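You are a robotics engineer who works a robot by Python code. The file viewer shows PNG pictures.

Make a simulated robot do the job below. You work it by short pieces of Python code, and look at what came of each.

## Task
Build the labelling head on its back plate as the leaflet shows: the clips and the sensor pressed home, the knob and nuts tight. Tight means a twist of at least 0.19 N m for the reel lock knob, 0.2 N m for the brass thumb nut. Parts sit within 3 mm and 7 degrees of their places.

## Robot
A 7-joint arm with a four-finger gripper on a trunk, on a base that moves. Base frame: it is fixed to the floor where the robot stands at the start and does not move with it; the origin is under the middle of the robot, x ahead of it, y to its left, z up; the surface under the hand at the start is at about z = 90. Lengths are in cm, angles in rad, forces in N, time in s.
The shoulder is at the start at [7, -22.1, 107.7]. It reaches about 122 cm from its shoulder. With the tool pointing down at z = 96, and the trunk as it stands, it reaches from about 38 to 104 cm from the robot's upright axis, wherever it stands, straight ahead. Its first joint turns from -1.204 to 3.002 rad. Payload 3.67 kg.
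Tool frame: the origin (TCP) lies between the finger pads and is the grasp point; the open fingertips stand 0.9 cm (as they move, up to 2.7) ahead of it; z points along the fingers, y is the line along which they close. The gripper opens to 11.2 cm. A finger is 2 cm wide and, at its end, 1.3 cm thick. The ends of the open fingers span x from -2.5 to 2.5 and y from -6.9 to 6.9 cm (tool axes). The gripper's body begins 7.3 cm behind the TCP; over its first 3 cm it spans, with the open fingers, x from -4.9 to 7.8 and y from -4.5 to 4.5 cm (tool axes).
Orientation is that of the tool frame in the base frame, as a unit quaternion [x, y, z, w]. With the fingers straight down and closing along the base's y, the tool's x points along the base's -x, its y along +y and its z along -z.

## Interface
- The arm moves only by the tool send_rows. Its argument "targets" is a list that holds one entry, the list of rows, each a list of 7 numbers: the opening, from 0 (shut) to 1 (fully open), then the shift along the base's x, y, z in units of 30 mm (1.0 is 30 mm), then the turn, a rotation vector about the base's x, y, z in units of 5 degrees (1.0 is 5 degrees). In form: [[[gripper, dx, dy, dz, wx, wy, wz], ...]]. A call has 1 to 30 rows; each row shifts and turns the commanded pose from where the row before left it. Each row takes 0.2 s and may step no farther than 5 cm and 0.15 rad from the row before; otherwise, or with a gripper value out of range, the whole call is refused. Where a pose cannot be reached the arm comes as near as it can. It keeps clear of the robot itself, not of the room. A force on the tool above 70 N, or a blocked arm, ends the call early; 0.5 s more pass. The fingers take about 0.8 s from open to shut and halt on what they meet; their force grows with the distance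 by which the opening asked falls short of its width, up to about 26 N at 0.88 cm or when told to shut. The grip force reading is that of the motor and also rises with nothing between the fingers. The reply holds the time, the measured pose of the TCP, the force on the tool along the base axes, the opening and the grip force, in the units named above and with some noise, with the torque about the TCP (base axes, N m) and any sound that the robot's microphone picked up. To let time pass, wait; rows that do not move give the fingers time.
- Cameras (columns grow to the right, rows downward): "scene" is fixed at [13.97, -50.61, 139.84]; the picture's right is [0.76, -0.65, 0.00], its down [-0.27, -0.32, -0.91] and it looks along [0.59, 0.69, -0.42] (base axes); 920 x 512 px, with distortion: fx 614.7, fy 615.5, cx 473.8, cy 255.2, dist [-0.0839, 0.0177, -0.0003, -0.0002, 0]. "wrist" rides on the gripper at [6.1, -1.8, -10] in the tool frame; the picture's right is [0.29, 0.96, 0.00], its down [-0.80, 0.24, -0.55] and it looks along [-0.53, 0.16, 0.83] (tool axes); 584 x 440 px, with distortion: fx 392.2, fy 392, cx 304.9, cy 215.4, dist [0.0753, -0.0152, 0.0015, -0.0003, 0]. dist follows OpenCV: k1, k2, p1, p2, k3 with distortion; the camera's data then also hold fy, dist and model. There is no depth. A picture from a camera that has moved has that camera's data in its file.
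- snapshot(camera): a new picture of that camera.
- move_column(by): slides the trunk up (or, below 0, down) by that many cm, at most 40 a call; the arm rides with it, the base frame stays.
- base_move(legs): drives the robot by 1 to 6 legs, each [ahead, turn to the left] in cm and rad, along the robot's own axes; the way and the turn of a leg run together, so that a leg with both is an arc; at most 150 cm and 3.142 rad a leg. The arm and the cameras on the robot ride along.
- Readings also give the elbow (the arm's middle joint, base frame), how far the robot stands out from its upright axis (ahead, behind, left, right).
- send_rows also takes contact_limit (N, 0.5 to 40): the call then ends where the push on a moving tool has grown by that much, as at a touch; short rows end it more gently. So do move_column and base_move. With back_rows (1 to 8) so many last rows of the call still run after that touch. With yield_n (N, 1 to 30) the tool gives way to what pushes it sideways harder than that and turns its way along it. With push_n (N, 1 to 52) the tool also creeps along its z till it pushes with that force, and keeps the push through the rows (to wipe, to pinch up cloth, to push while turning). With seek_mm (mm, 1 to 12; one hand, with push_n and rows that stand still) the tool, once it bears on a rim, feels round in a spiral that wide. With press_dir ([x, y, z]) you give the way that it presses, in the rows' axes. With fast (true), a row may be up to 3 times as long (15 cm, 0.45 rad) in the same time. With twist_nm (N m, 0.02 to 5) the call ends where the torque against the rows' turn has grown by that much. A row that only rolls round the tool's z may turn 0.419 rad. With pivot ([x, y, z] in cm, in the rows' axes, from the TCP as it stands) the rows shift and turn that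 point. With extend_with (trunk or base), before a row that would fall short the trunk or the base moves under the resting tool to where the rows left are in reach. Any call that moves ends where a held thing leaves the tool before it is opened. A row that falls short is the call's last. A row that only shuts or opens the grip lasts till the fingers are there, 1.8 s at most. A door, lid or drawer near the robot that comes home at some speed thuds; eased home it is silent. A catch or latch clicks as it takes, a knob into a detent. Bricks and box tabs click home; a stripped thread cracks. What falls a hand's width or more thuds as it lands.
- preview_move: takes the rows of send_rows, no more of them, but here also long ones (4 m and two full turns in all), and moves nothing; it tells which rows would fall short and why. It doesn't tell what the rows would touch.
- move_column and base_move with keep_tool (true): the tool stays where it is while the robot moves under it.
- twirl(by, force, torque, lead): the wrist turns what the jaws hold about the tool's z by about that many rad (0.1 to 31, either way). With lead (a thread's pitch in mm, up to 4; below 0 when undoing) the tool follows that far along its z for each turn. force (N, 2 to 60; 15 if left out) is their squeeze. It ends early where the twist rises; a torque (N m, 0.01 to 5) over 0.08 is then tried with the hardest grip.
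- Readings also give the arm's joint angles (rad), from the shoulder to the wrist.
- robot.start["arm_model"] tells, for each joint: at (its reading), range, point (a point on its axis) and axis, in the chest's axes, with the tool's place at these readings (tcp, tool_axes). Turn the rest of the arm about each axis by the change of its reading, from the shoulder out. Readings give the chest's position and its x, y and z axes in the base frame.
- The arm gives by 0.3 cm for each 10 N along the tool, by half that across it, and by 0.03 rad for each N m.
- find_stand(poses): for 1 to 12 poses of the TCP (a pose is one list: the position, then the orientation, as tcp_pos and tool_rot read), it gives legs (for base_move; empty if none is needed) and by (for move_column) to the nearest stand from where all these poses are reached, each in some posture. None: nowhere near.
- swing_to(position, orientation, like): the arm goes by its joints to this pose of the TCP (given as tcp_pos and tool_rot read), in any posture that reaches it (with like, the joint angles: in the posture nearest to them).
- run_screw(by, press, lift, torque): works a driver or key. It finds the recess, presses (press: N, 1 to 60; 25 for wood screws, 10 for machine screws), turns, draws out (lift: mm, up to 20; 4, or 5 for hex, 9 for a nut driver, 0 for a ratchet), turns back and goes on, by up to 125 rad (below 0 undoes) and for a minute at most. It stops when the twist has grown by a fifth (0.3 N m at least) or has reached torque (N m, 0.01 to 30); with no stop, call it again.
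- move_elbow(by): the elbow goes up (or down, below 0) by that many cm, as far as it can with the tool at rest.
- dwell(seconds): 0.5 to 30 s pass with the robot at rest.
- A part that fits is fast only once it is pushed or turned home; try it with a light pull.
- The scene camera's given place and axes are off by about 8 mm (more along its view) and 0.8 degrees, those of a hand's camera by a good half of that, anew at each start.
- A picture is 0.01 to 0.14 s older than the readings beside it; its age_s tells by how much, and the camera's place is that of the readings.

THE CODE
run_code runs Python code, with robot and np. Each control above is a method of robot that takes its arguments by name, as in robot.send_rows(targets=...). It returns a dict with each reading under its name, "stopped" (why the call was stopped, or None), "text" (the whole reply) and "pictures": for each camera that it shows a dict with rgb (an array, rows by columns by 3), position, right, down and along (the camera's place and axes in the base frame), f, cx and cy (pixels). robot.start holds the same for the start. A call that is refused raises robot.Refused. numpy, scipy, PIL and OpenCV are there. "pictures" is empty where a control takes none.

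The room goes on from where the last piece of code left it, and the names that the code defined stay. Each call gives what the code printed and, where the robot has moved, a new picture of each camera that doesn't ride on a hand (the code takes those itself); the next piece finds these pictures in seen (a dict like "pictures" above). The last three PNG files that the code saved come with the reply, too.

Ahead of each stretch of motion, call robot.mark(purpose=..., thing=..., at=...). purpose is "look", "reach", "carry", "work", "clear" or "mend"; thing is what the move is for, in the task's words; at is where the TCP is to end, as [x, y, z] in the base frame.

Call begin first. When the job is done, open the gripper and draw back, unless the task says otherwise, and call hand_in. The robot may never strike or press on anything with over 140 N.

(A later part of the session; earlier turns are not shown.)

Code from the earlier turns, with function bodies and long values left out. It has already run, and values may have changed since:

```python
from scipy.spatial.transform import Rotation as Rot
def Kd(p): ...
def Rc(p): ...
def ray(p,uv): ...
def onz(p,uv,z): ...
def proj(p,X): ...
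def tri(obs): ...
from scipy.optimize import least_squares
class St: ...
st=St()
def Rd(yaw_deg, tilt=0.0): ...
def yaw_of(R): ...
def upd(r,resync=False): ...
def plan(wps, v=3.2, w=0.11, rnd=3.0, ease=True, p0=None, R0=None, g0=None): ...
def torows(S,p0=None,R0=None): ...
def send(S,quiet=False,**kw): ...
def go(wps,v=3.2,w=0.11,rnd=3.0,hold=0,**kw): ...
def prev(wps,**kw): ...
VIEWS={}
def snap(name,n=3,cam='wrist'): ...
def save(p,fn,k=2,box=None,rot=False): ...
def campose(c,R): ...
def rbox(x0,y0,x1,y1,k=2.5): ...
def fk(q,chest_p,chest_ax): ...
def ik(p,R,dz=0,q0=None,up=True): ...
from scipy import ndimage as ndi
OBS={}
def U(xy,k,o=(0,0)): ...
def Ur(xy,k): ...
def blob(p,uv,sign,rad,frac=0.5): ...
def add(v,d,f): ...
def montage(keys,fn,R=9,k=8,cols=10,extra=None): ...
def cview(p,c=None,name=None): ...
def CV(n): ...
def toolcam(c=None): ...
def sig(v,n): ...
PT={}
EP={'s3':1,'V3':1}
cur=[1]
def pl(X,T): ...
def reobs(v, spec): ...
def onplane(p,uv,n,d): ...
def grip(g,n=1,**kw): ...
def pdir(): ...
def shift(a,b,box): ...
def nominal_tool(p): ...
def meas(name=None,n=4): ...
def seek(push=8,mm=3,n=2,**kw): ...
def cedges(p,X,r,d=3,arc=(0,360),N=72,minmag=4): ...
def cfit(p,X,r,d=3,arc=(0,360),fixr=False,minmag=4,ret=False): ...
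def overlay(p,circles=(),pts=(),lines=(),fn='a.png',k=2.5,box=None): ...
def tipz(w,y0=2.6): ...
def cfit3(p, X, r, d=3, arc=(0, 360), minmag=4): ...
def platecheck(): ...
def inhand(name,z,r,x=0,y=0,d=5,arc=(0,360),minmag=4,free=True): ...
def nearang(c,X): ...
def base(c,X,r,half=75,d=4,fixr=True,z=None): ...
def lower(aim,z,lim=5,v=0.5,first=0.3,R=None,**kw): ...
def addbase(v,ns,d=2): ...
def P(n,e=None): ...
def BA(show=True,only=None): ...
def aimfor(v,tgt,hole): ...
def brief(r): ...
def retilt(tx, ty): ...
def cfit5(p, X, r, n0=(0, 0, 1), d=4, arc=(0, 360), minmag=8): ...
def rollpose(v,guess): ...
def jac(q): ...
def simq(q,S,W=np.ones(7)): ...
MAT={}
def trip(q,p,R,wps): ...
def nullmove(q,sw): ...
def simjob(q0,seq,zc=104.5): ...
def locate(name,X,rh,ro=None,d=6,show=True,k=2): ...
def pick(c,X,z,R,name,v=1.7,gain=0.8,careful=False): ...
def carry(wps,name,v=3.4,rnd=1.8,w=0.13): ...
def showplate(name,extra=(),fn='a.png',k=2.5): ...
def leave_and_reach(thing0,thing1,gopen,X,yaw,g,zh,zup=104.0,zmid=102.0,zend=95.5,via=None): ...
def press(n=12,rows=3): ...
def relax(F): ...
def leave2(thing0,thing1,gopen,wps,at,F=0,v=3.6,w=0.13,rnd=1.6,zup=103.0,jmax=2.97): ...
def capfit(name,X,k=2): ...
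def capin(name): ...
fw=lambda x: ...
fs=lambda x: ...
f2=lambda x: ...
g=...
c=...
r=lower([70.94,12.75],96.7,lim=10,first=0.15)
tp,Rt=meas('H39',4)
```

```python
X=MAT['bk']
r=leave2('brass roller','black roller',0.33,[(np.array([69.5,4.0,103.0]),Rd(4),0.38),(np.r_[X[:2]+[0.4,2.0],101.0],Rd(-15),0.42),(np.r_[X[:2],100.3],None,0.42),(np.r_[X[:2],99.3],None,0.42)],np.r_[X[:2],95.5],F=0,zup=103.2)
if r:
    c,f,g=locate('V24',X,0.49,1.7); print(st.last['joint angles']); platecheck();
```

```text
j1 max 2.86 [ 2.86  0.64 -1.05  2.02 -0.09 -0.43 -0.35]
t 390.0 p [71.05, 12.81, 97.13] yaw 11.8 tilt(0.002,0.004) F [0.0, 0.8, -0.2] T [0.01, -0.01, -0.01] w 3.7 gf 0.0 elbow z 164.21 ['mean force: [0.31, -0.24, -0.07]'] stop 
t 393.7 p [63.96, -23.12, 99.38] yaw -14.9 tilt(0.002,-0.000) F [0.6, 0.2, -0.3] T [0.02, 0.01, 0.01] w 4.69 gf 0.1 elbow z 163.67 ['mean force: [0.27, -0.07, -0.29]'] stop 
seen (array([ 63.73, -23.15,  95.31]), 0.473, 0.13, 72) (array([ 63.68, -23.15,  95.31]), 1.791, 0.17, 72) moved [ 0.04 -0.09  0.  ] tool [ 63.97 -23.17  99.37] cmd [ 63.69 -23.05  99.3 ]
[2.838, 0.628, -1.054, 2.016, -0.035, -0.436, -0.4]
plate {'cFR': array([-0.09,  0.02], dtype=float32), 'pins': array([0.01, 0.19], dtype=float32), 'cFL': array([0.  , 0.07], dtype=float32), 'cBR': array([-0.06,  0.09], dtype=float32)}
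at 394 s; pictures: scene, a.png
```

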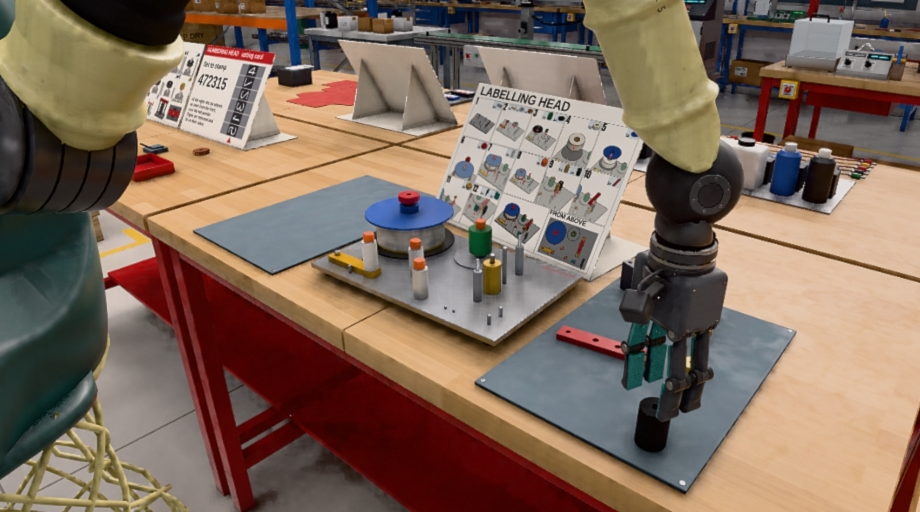

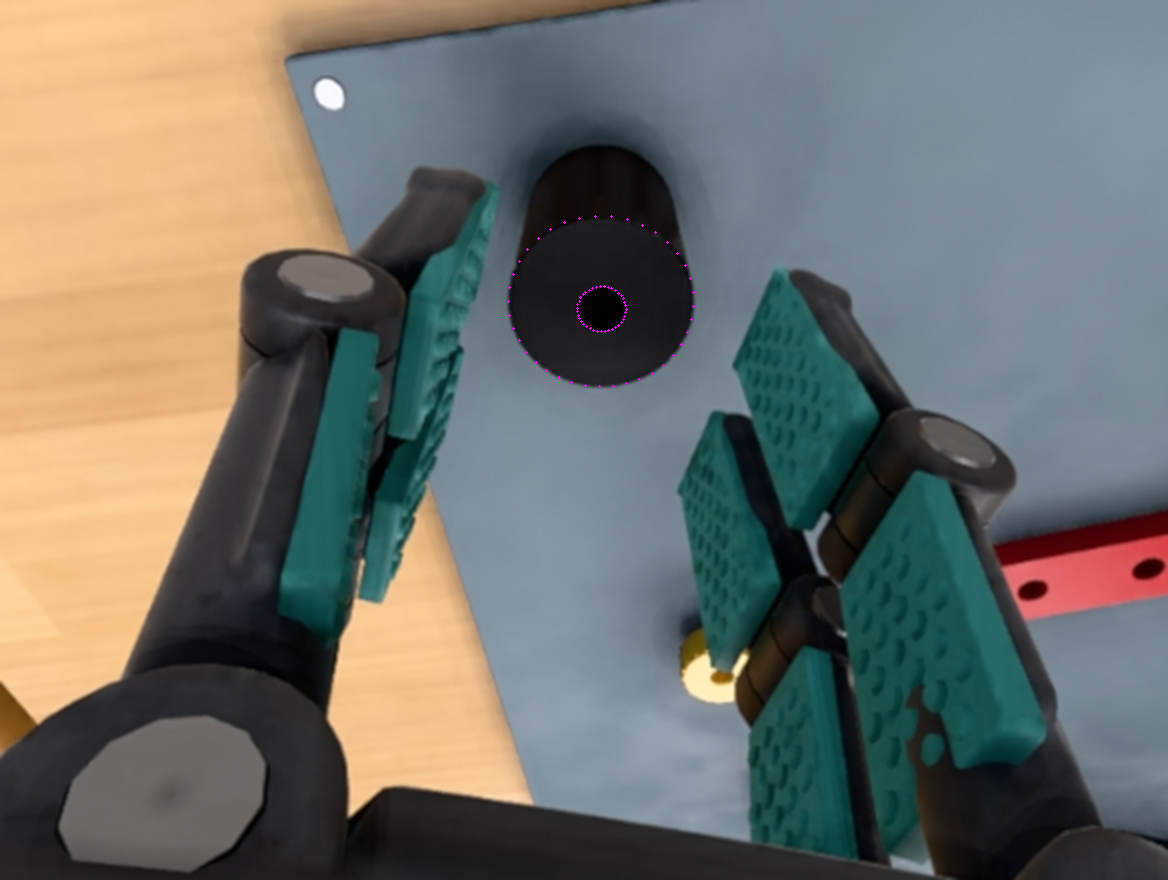

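```python
st.p[0]+=0.2
r=pick(c,g[0],95.55,Rd(-15),'G19',gain=0.9)
print(inhand('G19',0.15,1.79,d=6), inhand('G19',0.15,0.47,d=6))
if 3.0<r['width']<3.7:
    T=P('n2'); p0=st.p.copy()
    robot.mark(purpose='carry',thing='black roller',at=[float(T[0]),float(T[1]),97.3])
    r=carry([(np.r_[p0[:2],100.0],None,0.0),(np.r_[T[0]-1.0,T[1]-8,105.6],Rd(9),0.0),(np.r_[T[:2],105.6],Rd(12),0.0),(np.r_[T[:2],104.5],None,0.0)],'H40')
    c=showplate('H40')
    print(inhand('H40',0.15,1.79,d=6), inhand('H40',0.15,0.47,d=6,free=False), inhand('H40',4.95,1.79,d=4,arc=(-50,50),free=False))
```

```text
t 395.0 p [63.71, -23.15, 95.62] yaw -14.9 tilt(0.002,-0.000) F [0.9, 0.6, 1.0] T [-0.01, -0.02, 0.01] w 4.69 gf 0.0 elbow z 161.22 [] stop 
t 396.0 p [63.69, -23.18, 95.66] yaw -14.9 tilt(0.002,0.002) F [-0.3, 0.1, 0.5] T [-0.02, 0.0, 0.0] w 3.33 gf 25.4 elbow z 161.09 ['mean force: [0.1, 0.15, 0.03]'] stop 
tool [ 63.71 -23.15  95.58]
(array([-0.07,  0.  ,  0.13]), 0.29, 70) (array([ 0.09, -0.05, -0.18]), 0.19, 72)
j1 max 2.83 [ 2.63  0.25 -0.43  2.1   0.02 -0.48 -0.25]
t 399.9 p [74.43, 13.53, 104.58] yaw 11.9 tilt(-0.002,0.002) F [0.1, -0.1, -0.9] T [0.02, 0.01, -0.02] w 3.33 gf 25.5 elbow z 167.44 ['mean force: [0.29, 0.18, -0.98]'] stop 
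(array([-0.22,  0.04,  0.31]), 0.24, 72) (array([-0.13,  0.01,  0.15]), 0.48, 0.12, 72) (array([-0.03, -0.02,  4.95]), 1.765, 0.04, 72)
at 400 s; pictures: scene, a.png
```

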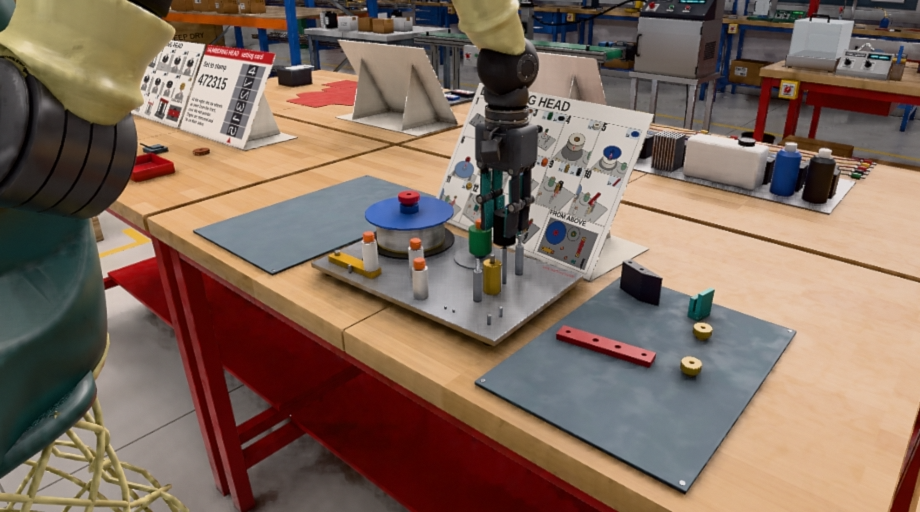

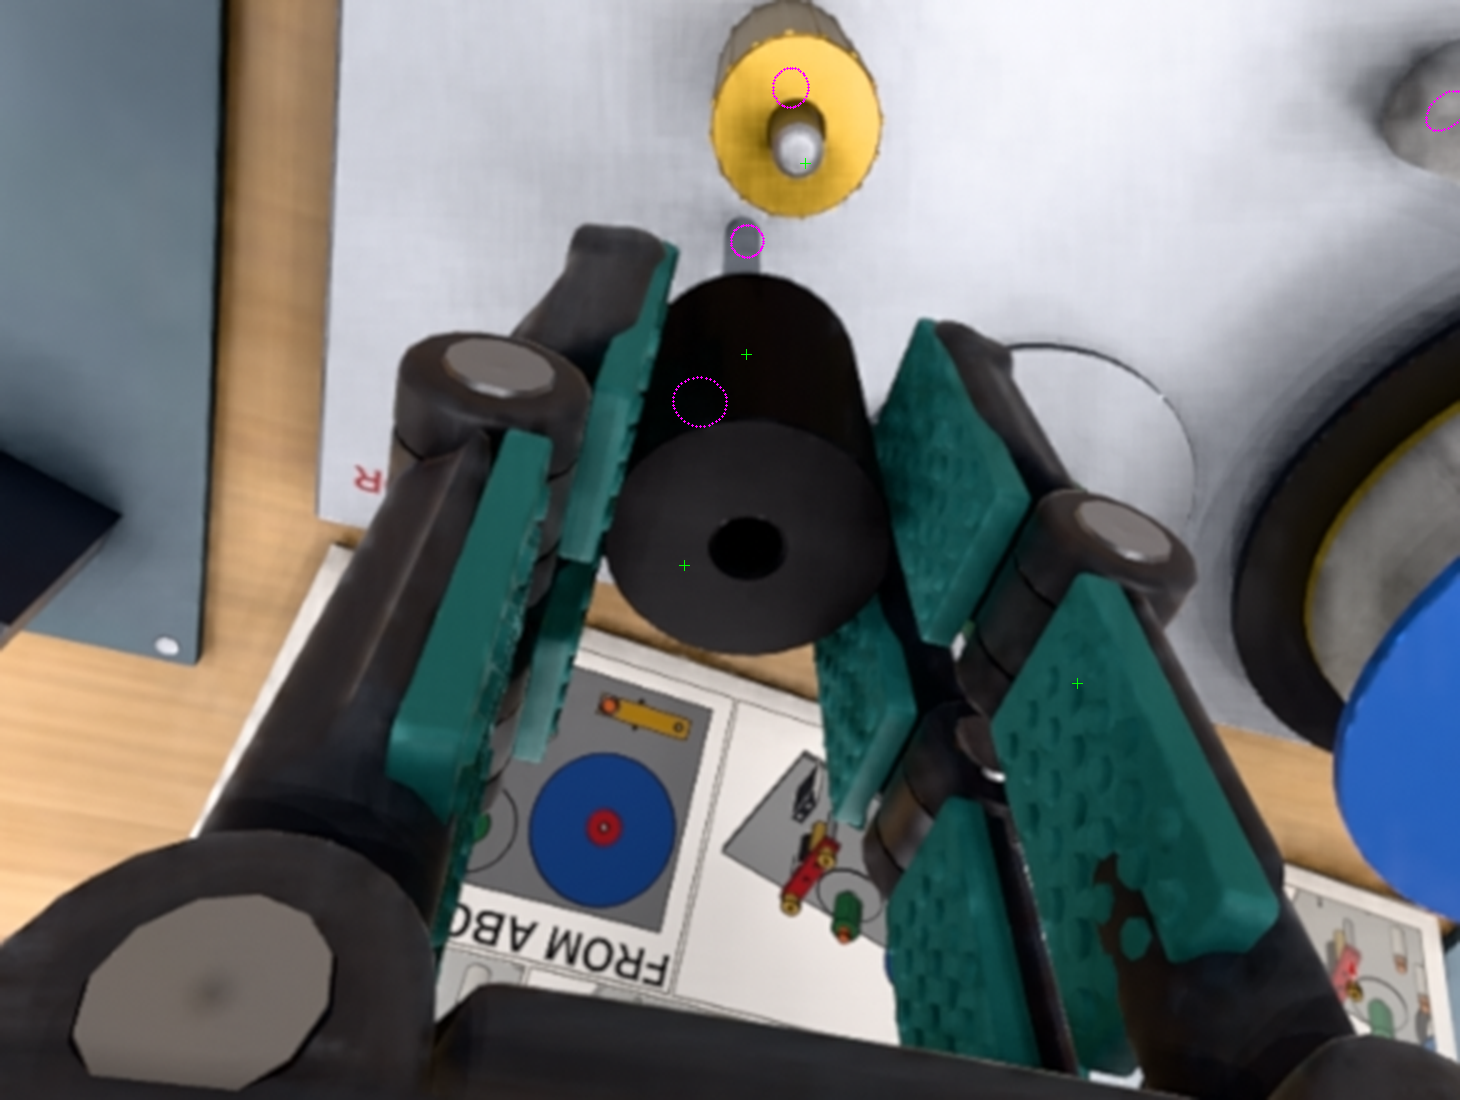

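```python
platecheck()
c=CV('H40'); print([n for n in PT if n.startswith('c')], proj(c,P('cBR')), U((317,518),2.5))
f=cfit(c,onz(c,U((798,150),2.5),98.45),0.38,d=3); print(f)
OBS['H40','n1']=proj(c,f[0]+[0,0,0.1]); print(OBS['H40','n1'],U((798,150),2.5))
addbase('H40',['n2'],d=5)
BA(only=['H40'])
print(aimfor('H40',P('n2'),[-0.07,0.0,5.0]))
c=CV('H40'); print('brass',cfit(c,np.r_[P('n1')[:2],97.05],1.38,d=4),P('n1'), proj(c,P('cBR')))
overlay(c,[(P('n2_b'),0.37),(P('n1'),0.3)],[P('n1'),P('n2')],k=6,box=(240,0,400,170))
```

```text
plate {'cFR': array([0.11, 0.18], dtype=float32), 'pins': array([0.06, 0.35], dtype=float32), 'cFL': array([0.  , 0.06], dtype=float32), 'cBR': array([-0.04,  0.12], dtype=float32)}
['cBR', 'cFL', 'cFR'] [127.68 208.19] [126.3 206.7]
(array([71.03, 12.66, 98.45]), 0.345, 0.54, 72)
[320.45  59.49] [318.7  59.5]
cost 137.9 n 456 wt [ 0.43 -0.09  0.02] [0.03 0.02 0.06] wr [-0.62 -0.13  0.02] [0.05 0.05 0.05] T {1: (array([ 0.88, -1.17]), 1.71)}
H40 [0.12 0.13 0.02] [0.03 0.   0.01]
n1 [71.17 12.8  98.56] [0.03 0.03 0.06] H27(0.1,-0.3) H27_b(0.4,0.3) H28_b(0.2,0.0) H29(-0.1,-0.8) H29_b(-0.0,0.0) H38_b(-0.0,0.3) H40(-0.4,0.3) V1(-0.8,-0.5) V1_b(0.3,0.1) V2(1.0,0.6) V2_b(-0.3,-0.1) V3b_b(-0.0,-0.2) s2(0.0,0.1) s3(0.2,0.1) w0(0.1,0.3) w0_b(-0.0,-0.1)
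n2 [74.37 13.47 98.55] [0.03 0.04 0.06] H27(-0.9,0.1) H27_b(0.3,0.2) H28_b(-0.2,-0.0) H29_b(0.0,0.1) H40_b(0.5,-0.0) V1(-0.3,-0.3) V1_b(0.3,0.0) V2(0.7,0.8) V2_b(-0.4,-0.3) s2(-0.0,-0.1) s3(0.2,0.2) w0_b(-0.1,-0.1)
off [-0.13 -0.2 ] tool-cmd [0.07 0.16 0.04]
[74.24 13.29]
brass (array([71.21, 12.82, 97.05]), 1.395, 0.33, 72) [71.17 12.8  98.56] [125.89 205.72]
at 400 s; pictures: a.png
```

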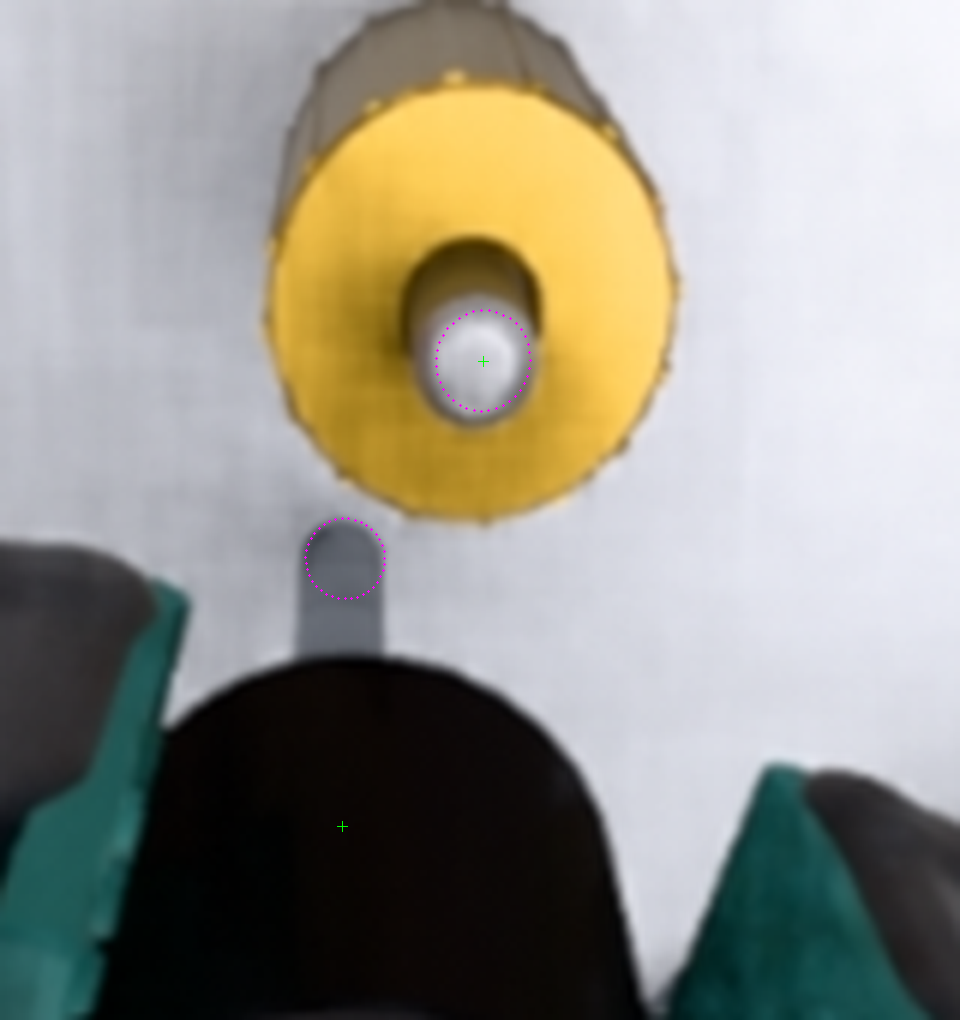

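```python
r=lower([74.27,13.29],96.8,lim=10,first=0.2)
tp,Rt=meas('H41',4); print(tp); showplate('H41',k=2)
```

```text
t 403.9 p [74.27, 13.4, 97.25] yaw 11.9 tilt(0.002,0.002) F [0.6, 1.1, -0.4] T [0.0, 0.02, -0.01] w 3.33 gf 25.2 elbow z 163.19 [] stop stopped in row 16: the force on the tool changed by as much as was asked; the commanded pose now lies on the r
[74.28 13.39 97.28]
at 404 s; pictures: scene, a.png
```

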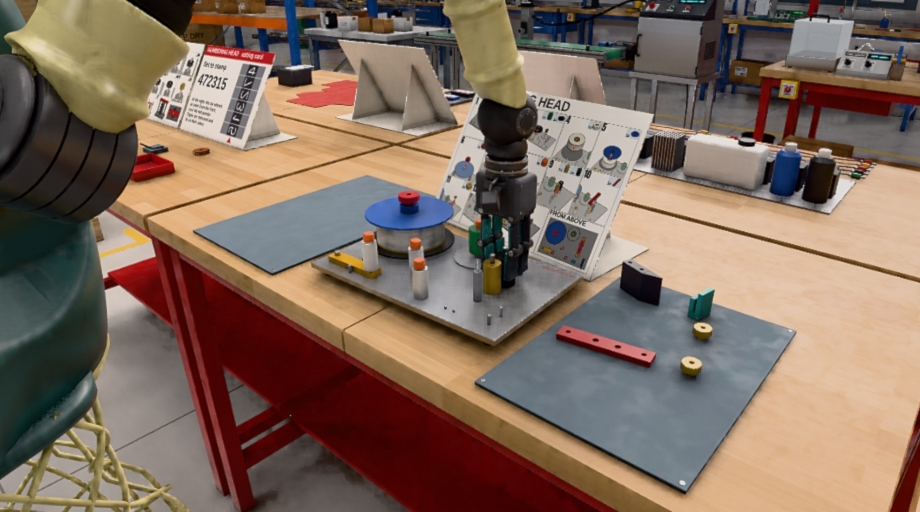

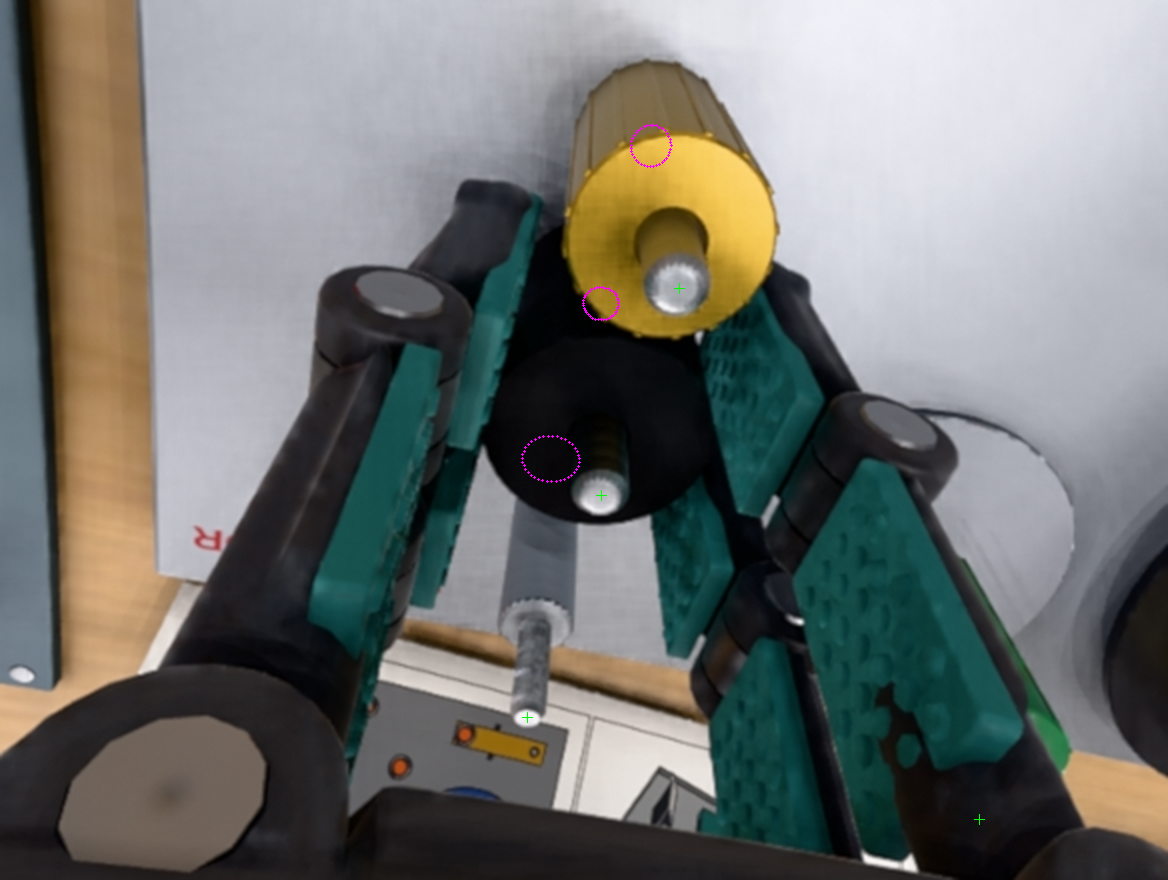

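```python
c=CV('V19'); print([ (cfit(c,onz(c,U(uv,2.5),91.38),0.4,d=3)) for uv in ((672,949),(825,944))])
print([onz(c,U(uv,2.5),z) for uv,z in (((615,917),91.38),((625,983),91.38),((620,885),90.5),((875,908),91.38),((882,975),91.38))])
r4=MAT['r4']; r1=MAT['r1']; u=(r1-r4)[:2]; L=np.linalg.norm(u); u/=L; print(L,np.degrees(np.arctan2(u[1],u[0])))
G=r4[:2]+4.8*u
p0=st.p.copy(); print(st.last['joint angles'])
ub=(P('b2')-P('b1'))[:2]; Lb=np.linalg.norm(ub); ub/=Lb; print(Lb,np.degrees(np.arctan2(ub[1],ub[0]))); GT=P('b1')[:2]+4.8*ub
for y0,y1,ym in ((108.6,12,60),(-71.4,-168,-120)):
    W=[(np.r_[p0[:2],103.2],None,0.4),(np.r_[G,100],Rd(y0),0.35),(np.r_[G,93.4],None,0.35)]
    Q=simq(st.last['joint angles'],plan(W,v=1.5,w=0.06)); print(y0,'j1 max %.2f'%Q[:,0].max(),Q[-1])
    W+=[(np.r_[G,99],None,0),(np.r_[GT,104],Rd(y1),0),(np.r_[GT,100],None,0)]
    Q=simq(st.last['joint angles'],plan(W,v=1.5,w=0.06)); print(y0,'j1 max %.2f'%Q[:,0].max(),Q[-1])
print([j['range'] for j in robot.start['arm_model']['joints']] if 'joints' in robot.start['arm_model'] else robot.start['arm_model'])
```

```text
[(array([ 76.04, -12.95,  91.38]), 0.325, 0.03, 72), (array([74.85, -9.41, 91.38]), 0.429, 0.04, 72)]
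[array([ 75.16, -14.58,  91.38]), array([ 77.67, -13.76,  91.38]), array([ 75.16, -14.56,  90.5 ]), array([73.15, -8.75, 91.38]), array([75.6 , -7.65, 91.38])]
11.220499852262847 108.50566542012803
[2.508, 0.307, -0.394, 2.093, 0.019, -0.353, -0.257]
11.183461007577352 11.967811052538986
108.6 j1 max 2.90 [ 2.79  0.84 -0.59  1.96 -0.87 -0.53 -1.56]
108.6 j1 max 2.90 [ 2.57  0.28 -0.42  2.15  0.01 -0.37 -0.25]
-71.4 j1 max 2.60 [ 2.41  0.45 -0.74  1.96  0.54 -0.42  0.39]
-71.4 j1 max 2.60 [ 2.25 -0.2  -0.78  2.15  1.17 -0.75  1.9 ]
{'at': [2.96008, 0.07679, 0.38135, 1.81793, -0.14905, -1.18595, 0.42097], 'range': [[-1.15192, 2.96706], [-0.40143, 2.56563], [-2.56563, 2.56563], [0.03491, 2.51327], [-2.86234, 2.86234], [-2.00713, 2.00713], [-3.00197, 3.00197]], 'point': [[6.99, -13.59, 0.01], [6.99, -22.12, 0.01], [9.79, -23.32, 15.31], [19.7, -24.74, 50.5], [34.15, -18.87, 48.09], [61.77, -6.51, 35.85], [61.78, -6.52, 30.35]], 'axis': [[0.0, -1.0, 0.0002], [0.9836, 0.0, -0.1805], [0.1799, -0.0765, 0.9807], [-0.3533, 0.9254, 0.137], [0.8462, 0.3786, -0.3751], [0.4086, -0.9127, 0.0006], [0.0005, -0.0004, -1.0]], 'slides': [False, False, False, False, False, False, False], 'tcp': [61.78, -6.52, 13.7], 'tool_axes': [[-1.0, 0.0, -0.0005], [0.0, 1.0, -0.0004], [0.0005, -0.0004, -1.0]]}
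at 404 s; pictures: none, as the robot has not moved
```

```python
r=leave2('black roller','bridge',0.40,[(np.array([74.5,4.0,102.6]),Rd(50),0.39),(np.r_[G,99.3],Rd(108.5),0.37),(np.r_[G,97.0],None,0.37)],np.r_[G,93.4],F=0,zup=103.0,w=0.14)
if r:
    p=snap('V25',6); EP['V25']=cur[0]; c=CV('V25'); print(c['tp'],st.p,st.last['joint angles']); platecheck()
    HS={}
    for n,X,rr in (('r4',MAT['r4'],0.325),('r3',[74.86,-9.38,91.38],0.43),('r2',[73.85,-6.24,91.38],0.43),('r1',MAT['r1'],0.325)):
        try: HS[n]=cfit(c,X,rr,d=5); print(n,HS[n])
        except Exception as e: print(n,e)
    overlay(c,[(h[0],h[1]) for h in HS.values()])
```

```text
j1 max 2.89 [ 2.86  0.81 -0.61  1.97 -0.84 -0.58 -1.58]
t 404.4 p [74.06, 13.3, 97.32] yaw 11.9 tilt(0.002,0.002) F [-0.5, 0.3, 0.5] T [0.02, 0.0, -0.01] w 4.45 gf 0.1 elbow z 163.19 ['mean force: [0.27, 0.66, -0.26]'] stop 
t 408.3 p [74.4, -8.14, 97.14] yaw 108.4 tilt(0.000,-0.003) F [0.6, 0.6, 0.1] T [0.0, 0.0, -0.03] w 4.17 gf 0.1 elbow z 159.59 ['mean force: [0.09, 0.09, -0.17]'] stop 
[74.42 -8.1  97.15] [74.52 -8.35 97.  ] [2.81, 0.75, -0.627, 1.977, -0.721, -0.531, -1.672]
plate {'cFR': array([-0.04, -0.03], dtype=float32), 'pins': array([0.04, 0.13], dtype=float32), 'cFL': array([-0.1 ,  0.15], dtype=float32), 'cBR': array([-0.07,  0.03], dtype=float32)}
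r4 (array([ 76.06, -12.8 ,  91.38]), 0.352, 0.04, 72)
r3 (array([74.87, -9.24, 91.38]), 0.45, 0.02, 72)
r2 (array([73.83, -6.14, 91.38]), 0.447, 0.04, 72)
r1 (array([72.49, -2.14, 91.38]), 0.34, 0.03, 72)
at 408 s; pictures: scene, a.png
```

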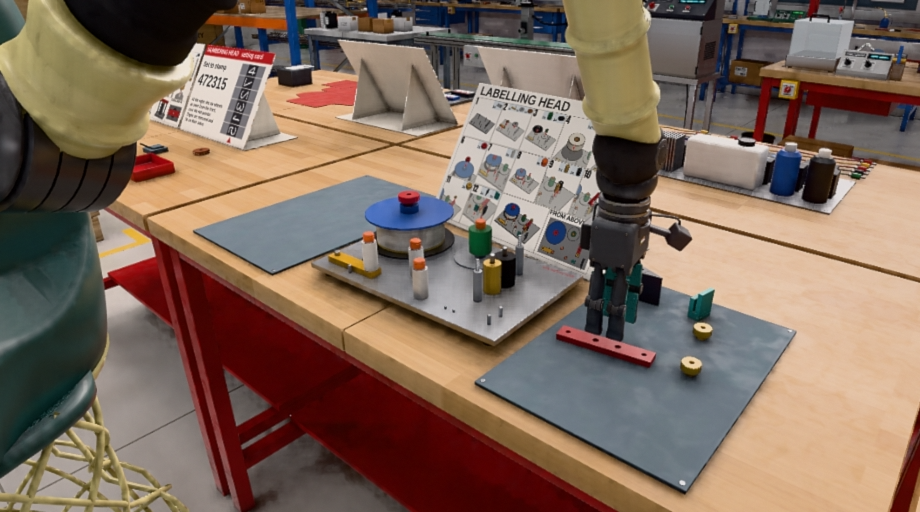

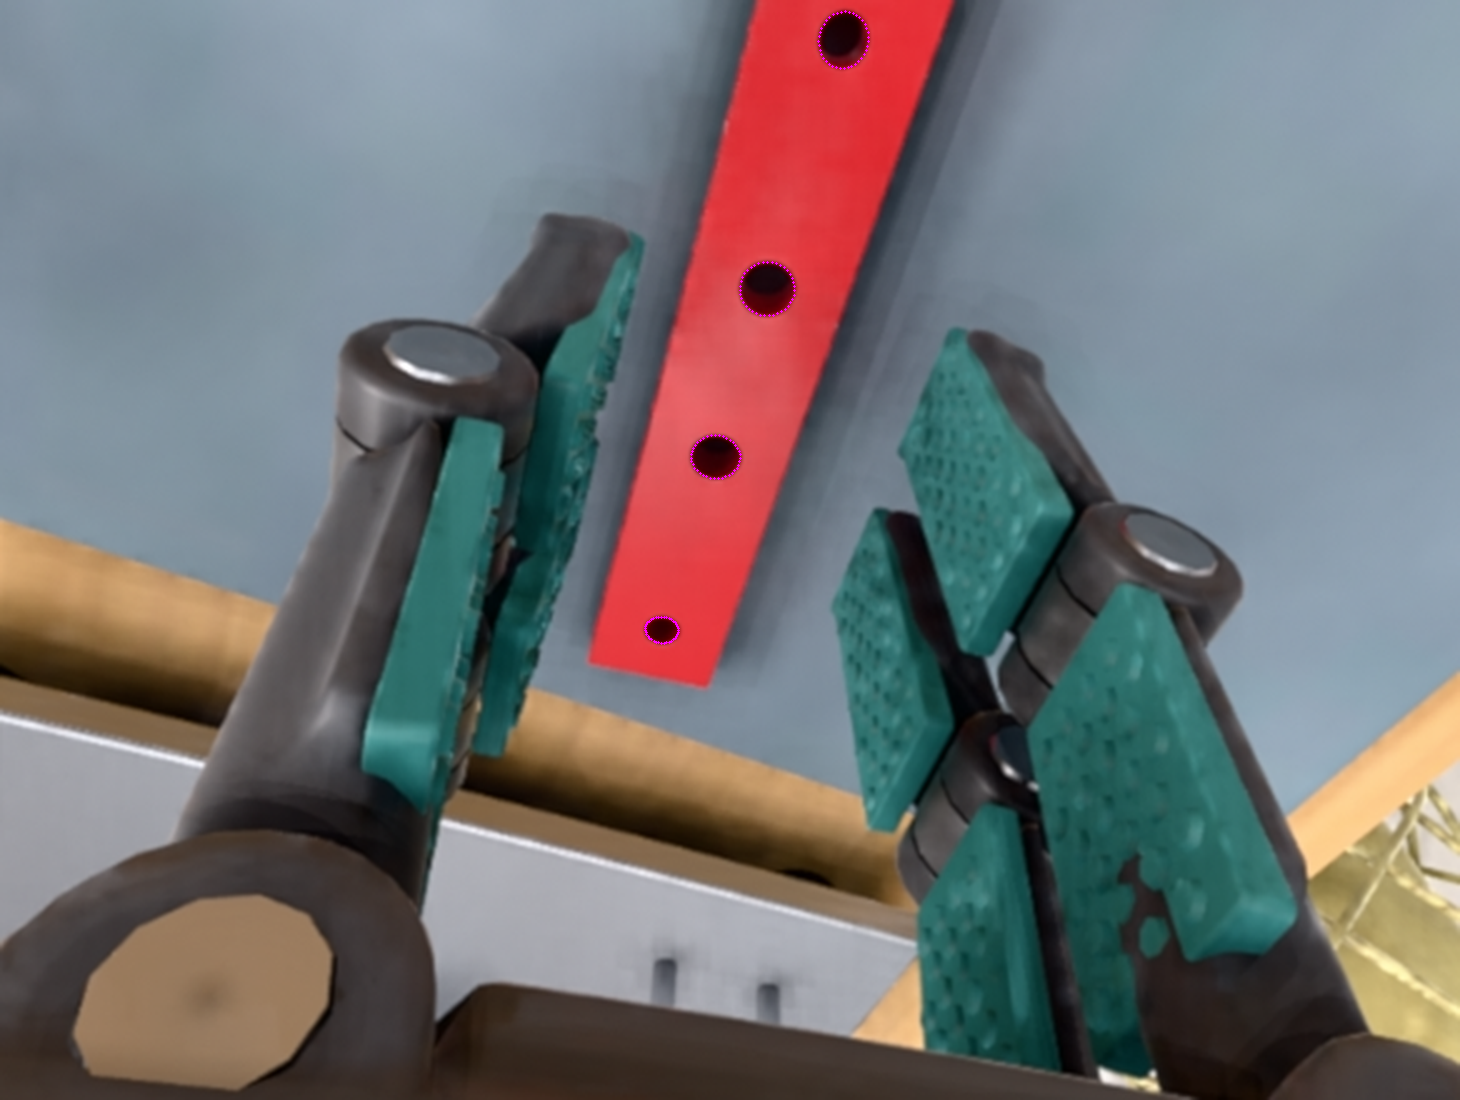

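```python
a4,a1=HS['r4'][0],HS['r1'][0]; u=(a1-a4)[:2]; u/=np.linalg.norm(u); yb=np.degrees(np.arctan2(u[1],u[0])); print(yb)
Xg=np.r_[a4[:2]+4.6*u,91.38]
r=pick(c,Xg,93.4,Rd(yb),'G20',careful=True,gain=0.9)
def bridgein(name,z=2.05,x4=4.6,show=True):
    tc=toolcam(); tc['rgb']=VIEWS[name]['rgb']; H={}
    for n,s_,rr in (('r4',0,0.35),('r3',3.75,0.45),('r2',7.02,0.45),('r1',11.23,0.35)):
        try: H[n]=cfit(tc,[x4-s_,0,z],rr,d=7)
        except Exception as e: print(n,e)
    for n in H: print(n,H[n])
    print('len',np.linalg.norm(H['r4'][0]-H['r1'][0]) if 'r4' in H else None)
    if show: overlay(tc,[(h[0],h[1]) for h in H.values()],k=2)
    return H
H=bridgein('G20')
```

```text
108.54014939882194
t 410.1 p [74.67, -8.66, 93.39] yaw 108.3 tilt(-0.001,-0.004) F [0.2, 0.2, 0.5] T [0.01, -0.02, 0.02] w 4.17 gf 0.2 elbow z 156.92 [] stop 
t 411.1 p [74.62, -8.63, 93.4] yaw 108.3 tilt(-0.001,-0.002) F [1.2, 0.0, 0.9] T [0.0, 0.01, -0.01] w 2.62 gf 25.3 elbow z 157.17 ['mean force: [0.36, 0.17, 1.05]'] stop 
tool [74.63 -8.55 93.33]
r4 (array([4.48, 0.01, 2.05]), 0.354, 0.15, 72)
r3 (array([0.7 , 0.01, 2.05]), 0.46, 0.06, 72)
r2 (array([-2.6 ,  0.01,  2.05]), 0.454, 0.1, 72)
r1 (array([-6.86,  0.01,  2.05]), 0.343, 0.05, 72)
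len 11.345895455596736
at 411 s; pictures: scene, a.png
```

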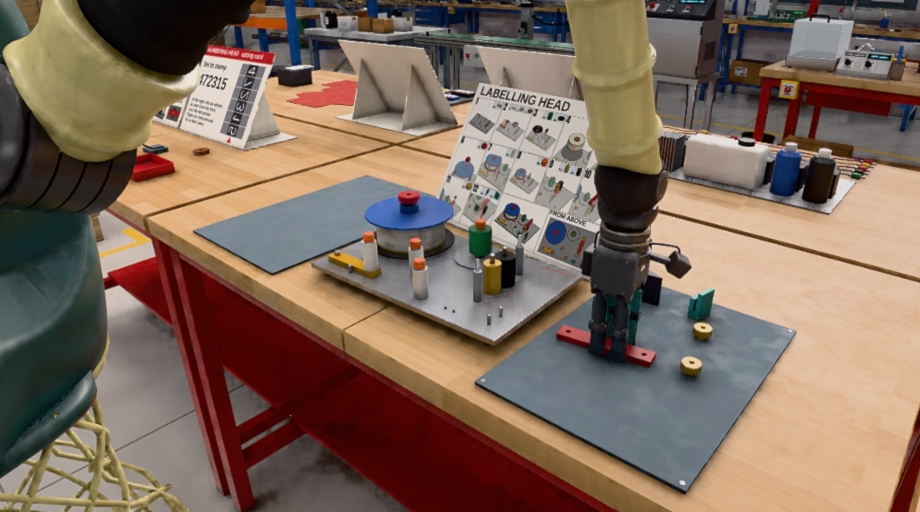

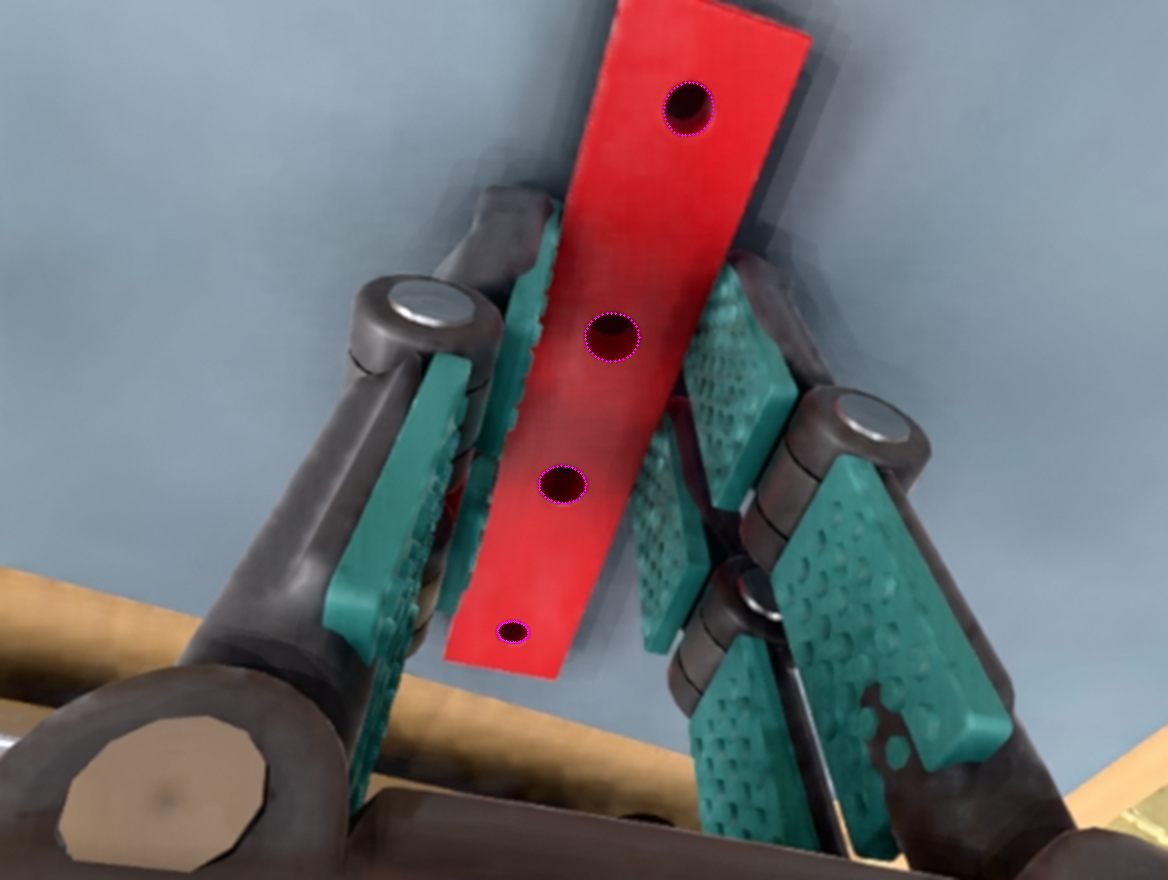

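```python
ub=(P('b2')-P('b1'))[:2]; ub/=np.linalg.norm(ub); yp=np.degrees(np.arctan2(ub[1],ub[0])); GT=P('b1')[:2]+4.5*ub+[-0.03,-0.08]; p0=st.p.copy(); print(GT,yp)
robot.mark(purpose='carry',thing='bridge',at=[float(GT[0]),float(GT[1]),100.1])
r=carry([(np.r_[p0[:2],96.5],None,0.0),(np.array([73.8,0.5,103.2]),Rd(65),0.0),(np.r_[GT,104.0],Rd(yp),0.0),(np.r_[GT,102.7],None,0.0)],'H42',v=3.0)
H=bridgein('H42',z=1.9,x4=4.5,show=False); c=showplate('H42')
```

```text
[71.88 12.86] 11.967811052538986
j1 max 2.79 [ 2.6   0.21 -0.46  2.16  0.16 -0.42 -0.4 ]
t 415.2 p [71.76, 12.87, 102.62] yaw 11.8 tilt(-0.000,0.004) F [0.0, -0.2, -0.9] T [0.0, 0.01, -0.03] w 2.62 gf 25.5 elbow z 167.3 ['mean force: [0.21, 0.13, -0.91]'] stop 
r4 (array([ 4.59, -0.09,  1.9 ]), 0.257, 0.37, 72)
r3 (array([ 0.77, -0.  ,  1.9 ]), 0.459, 0.14, 72)
r2 (array([-2.5, -0. ,  1.9]), 0.448, 0.19, 72)
r1 (array([-6.71,  0.  ,  1.9 ]), 0.342, 0.05, 72)
len 11.306474667813138
at 415 s; pictures: scene, a.png
```

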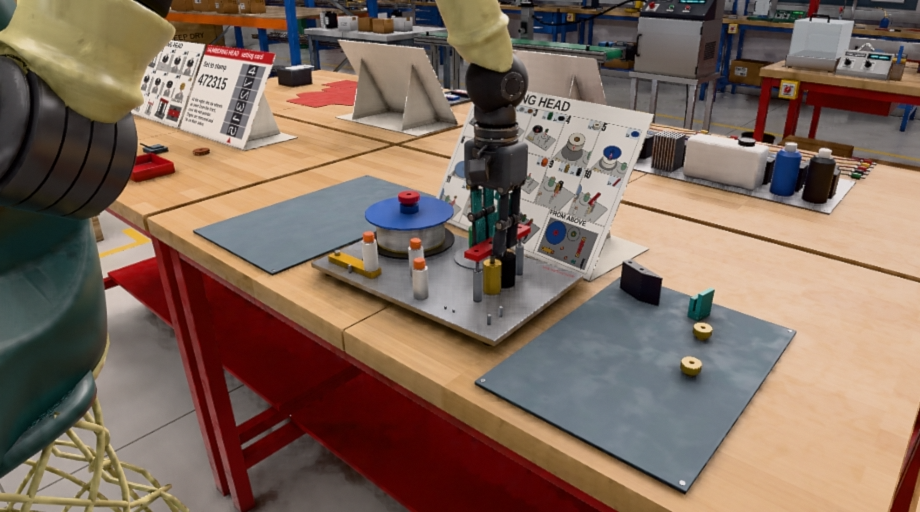

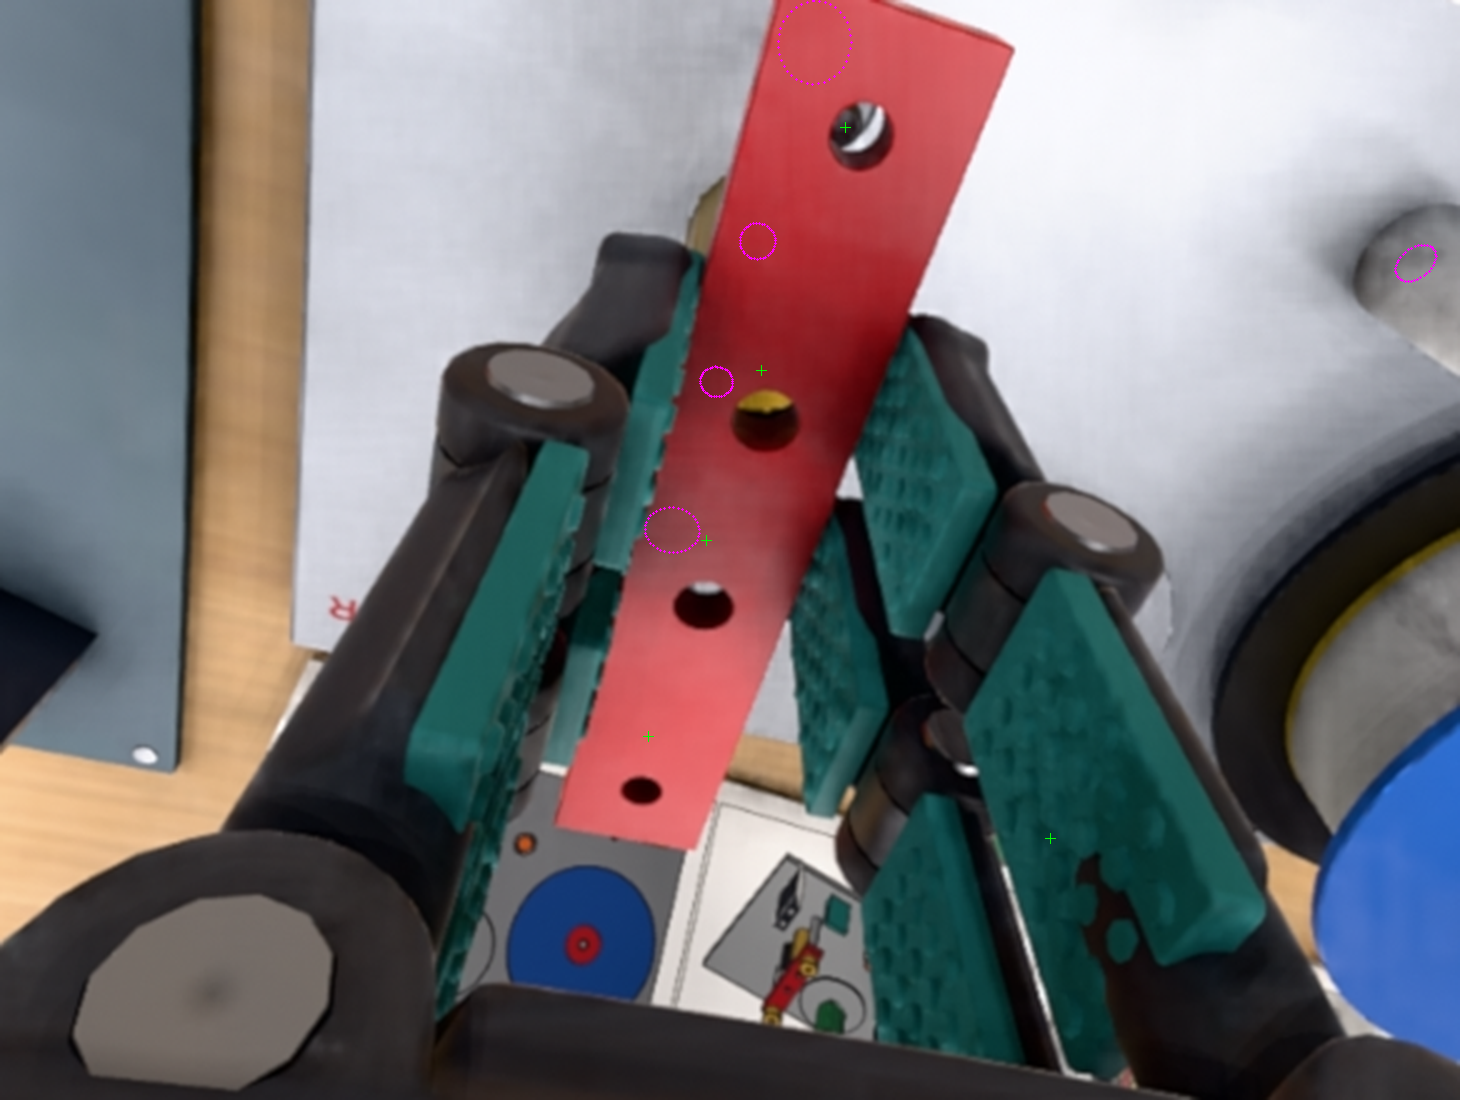

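```python
def ledge(c,A,B,d=4,N=40):
    img=c['rgb'].astype(np.float32); X=np.linspace(A,B,N); u=proj(c,X); t=np.gradient(u,axis=0); n=np.c_[t[:,1],-t[:,0]]; n/=np.linalg.norm(n,axis=1,keepdims=True)
    s=np.arange(-d-1,d+1.01,0.25); G=u[:,None]+s[None,:,None]*n[:,None]
    prof=np.stack([ndi.map_coordinates(img[...,k],[G[...,1],G[...,0]],order=1,mode='nearest') for k in range(3)],-1)
    g=np.linalg.norm(ndi.gaussian_filter1d(prof,2.0,axis=1,order=1),axis=2)*4; g[:,:4]=0; g[:,-4:]=0
    i=g.argmax(1); so=[]
    for a,b in zip(g,i):
        w=np.clip(a[max(b-4,0):b+5]-0.5*a[b],0,None); so.append((w*s[max(b-4,0):b+5]).sum()/max(w.sum(),1e-9))
    E=u+np.array(so)[:,None]*n; H,W=img.shape[:2]; ok=(g.max(1)>4)&(u[:,0]>2)&(u[:,0]<W-3)&(u[:,1]>2)&(u[:,1]<H-3)
    return E[ok]
ub3=np.r_[ub,0]; nb3=np.array([-ub[1],ub[0],0]); ZPL=P('cBR')[2]
def edgefit(v):
    c=CV(v); E=ledge(c,P('cBR')-0.5*ub3,P('cBR')-16*ub3,d=5); Q=onz(c,E,ZPL)-P('b1'); a=Q@ub3; b=Q@nb3
    s=least_squares(lambda x:x[0]+x[1]*(a-5.6)-b,[-8,0],loss='cauchy',f_scale=0.02); 
    # rear edge next to the corner
    E2=ledge(c,P('cBR')+0.15*nb3,P('cBR')+1.0*nb3,d=4,N=10); a2=np.median((onz(c,E2,ZPL)-P('b1'))@ub3)
    return round(s.x[0],3),round(np.degrees(s.x[1]),2),len(E),round(a2,3)
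for v in ('H38','H39','H40','H41','H42'):
    c=CV(v); T=P('i2'); a=nearang(c,T)
    try: ro=cfit(c,np.r_[T[:2],92.25],1.19,d=4,arc=(a-70,a+70),fixr=True)
    except Exception as e: ro=None
    T=P('rl'); a=nearang(c,T); hb=cfit(c,np.r_[T[:2],93.0],8.0,d=8,arc=(a-20,a+50),fixr=True)
    print(v,edgefit(v),ro,hb)
c=CV('H38'); print('shoulder H38',cfit(c,np.r_[P('b1')[:2],97.25],0.68,d=3), P('b1'))
c=CV('H39'); print('shoulder H39',cfit(c,np.r_[P('b1')[:2],97.25],0.68,d=5))
c=CV('H42'); overlay(c,[(np.r_[P('b1')[:2],97.25],0.68),(np.r_[P('b1')[:2],97.25],0.29),(P('b1')-[0,0,0.08],0.29)],[P('b1')],k=20,box=(320,30,370,80))
```

```text
H38 (np.float64(-8.601), np.float64(0.07), 38, np.float64(17.399)) (array([65.27, 24.99, 92.25]), 1.19, 0.16, 72) (array([71.48, 35.81, 93.  ]), 8.0, 0.11, 72)
H39 (np.float64(-8.616), np.float64(0.01), 40, np.float64(17.56)) None (array([71.64, 36.  , 93.  ]), 8.0, 0.05, 43)
H40 (np.float64(-8.672), np.float64(0.06), 30, np.float64(17.501)) (array([65.36, 24.92, 92.25]), 1.19, 0.66, 68) (array([71.5 , 35.85, 93.  ]), 8.0, 0.14, 67)
H41 (np.float64(-8.647), np.float64(0.08), 33, np.float64(17.425)) None (array([71.48, 35.83, 93.  ]), 8.0, 0.06, 30)
H42 (np.float64(-8.667), np.float64(0.07), 38, np.float64(17.429)) (array([65.25, 24.96, 92.25]), 1.19, 0.09, 72) (array([71.47, 35.81, 93.  ]), 8.0, 0.09, 65)
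shoulder H38 (array([67.55, 12.04, 97.25]), 0.671, 0.42, 72) [67.51 12.01 99.22]
shoulder H39 (array([67.62, 12.1 , 97.25]), 0.678, 0.38, 72)
at 415 s; pictures: a.png
```

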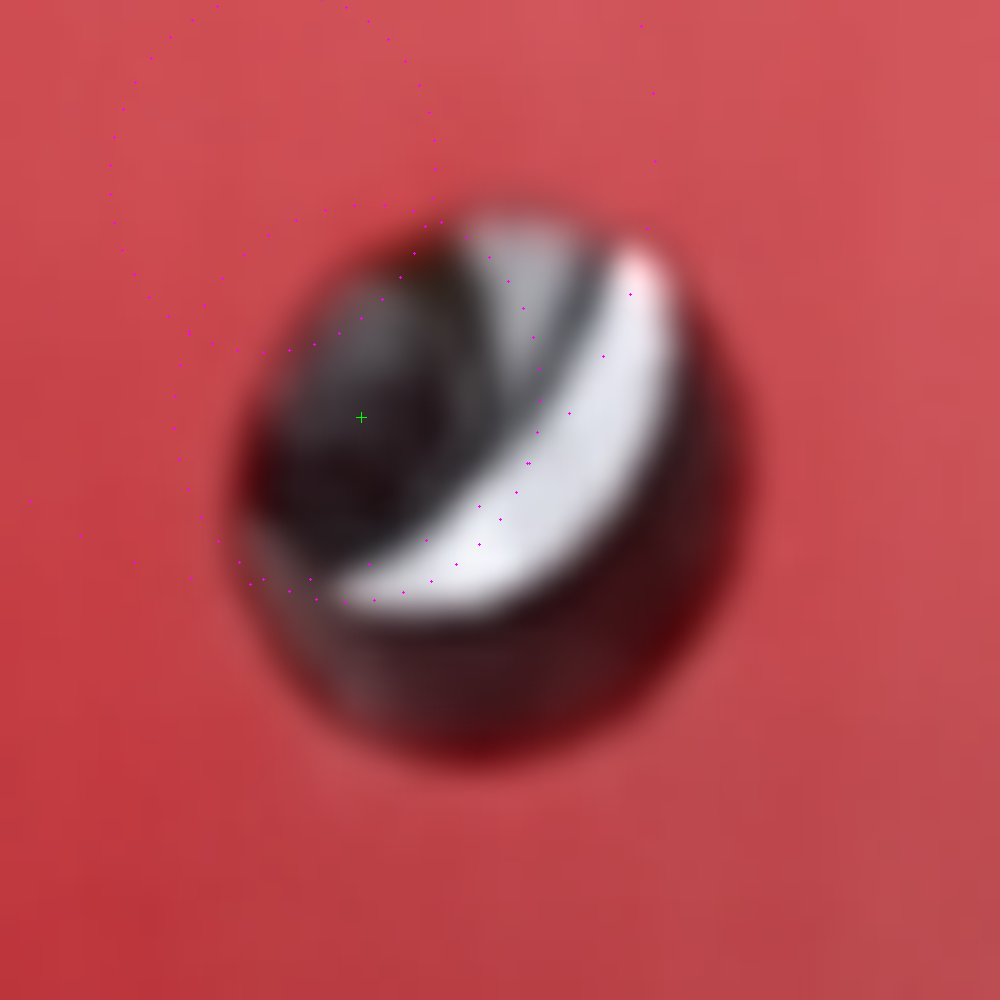

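```python
c=CV('H42'); sh=np.array([-0.03,-0.06,0]); offs=[]
for n,x in (('b1',4.51),('n1',0.77),('n2',-2.5),('b2',-6.70)):
    h=c['tp']+c['Rt']@np.array([x,0,2.78]); d=P(n)+sh-h; offs.append(d[:2]); print(n,'along %.3f lat %.3f dz %.2f'%(d@ub3,d@nb3,d[2]))
print(np.mean(offs,0),c['tp'],st.p,yaw_of(Rot.from_matrix(c['Rt'])),yaw_of(st.R),c['Rt'][:,2])
```

```text
b1 along 0.156 lat -0.063 dz -0.56
n1 along 0.161 lat -0.042 dz -1.22
n2 along 0.163 lat -0.033 dz -1.24
b2 along 0.129 lat -0.032 dz -0.57
[ 0.16 -0.01] [ 71.73  12.89 102.57] [ 71.88  12.86 102.7 ] 11.807227902643568 11.967811052537446 [-0.  0. -1.]
at 415 s; pictures: none, as the robot has not moved
```

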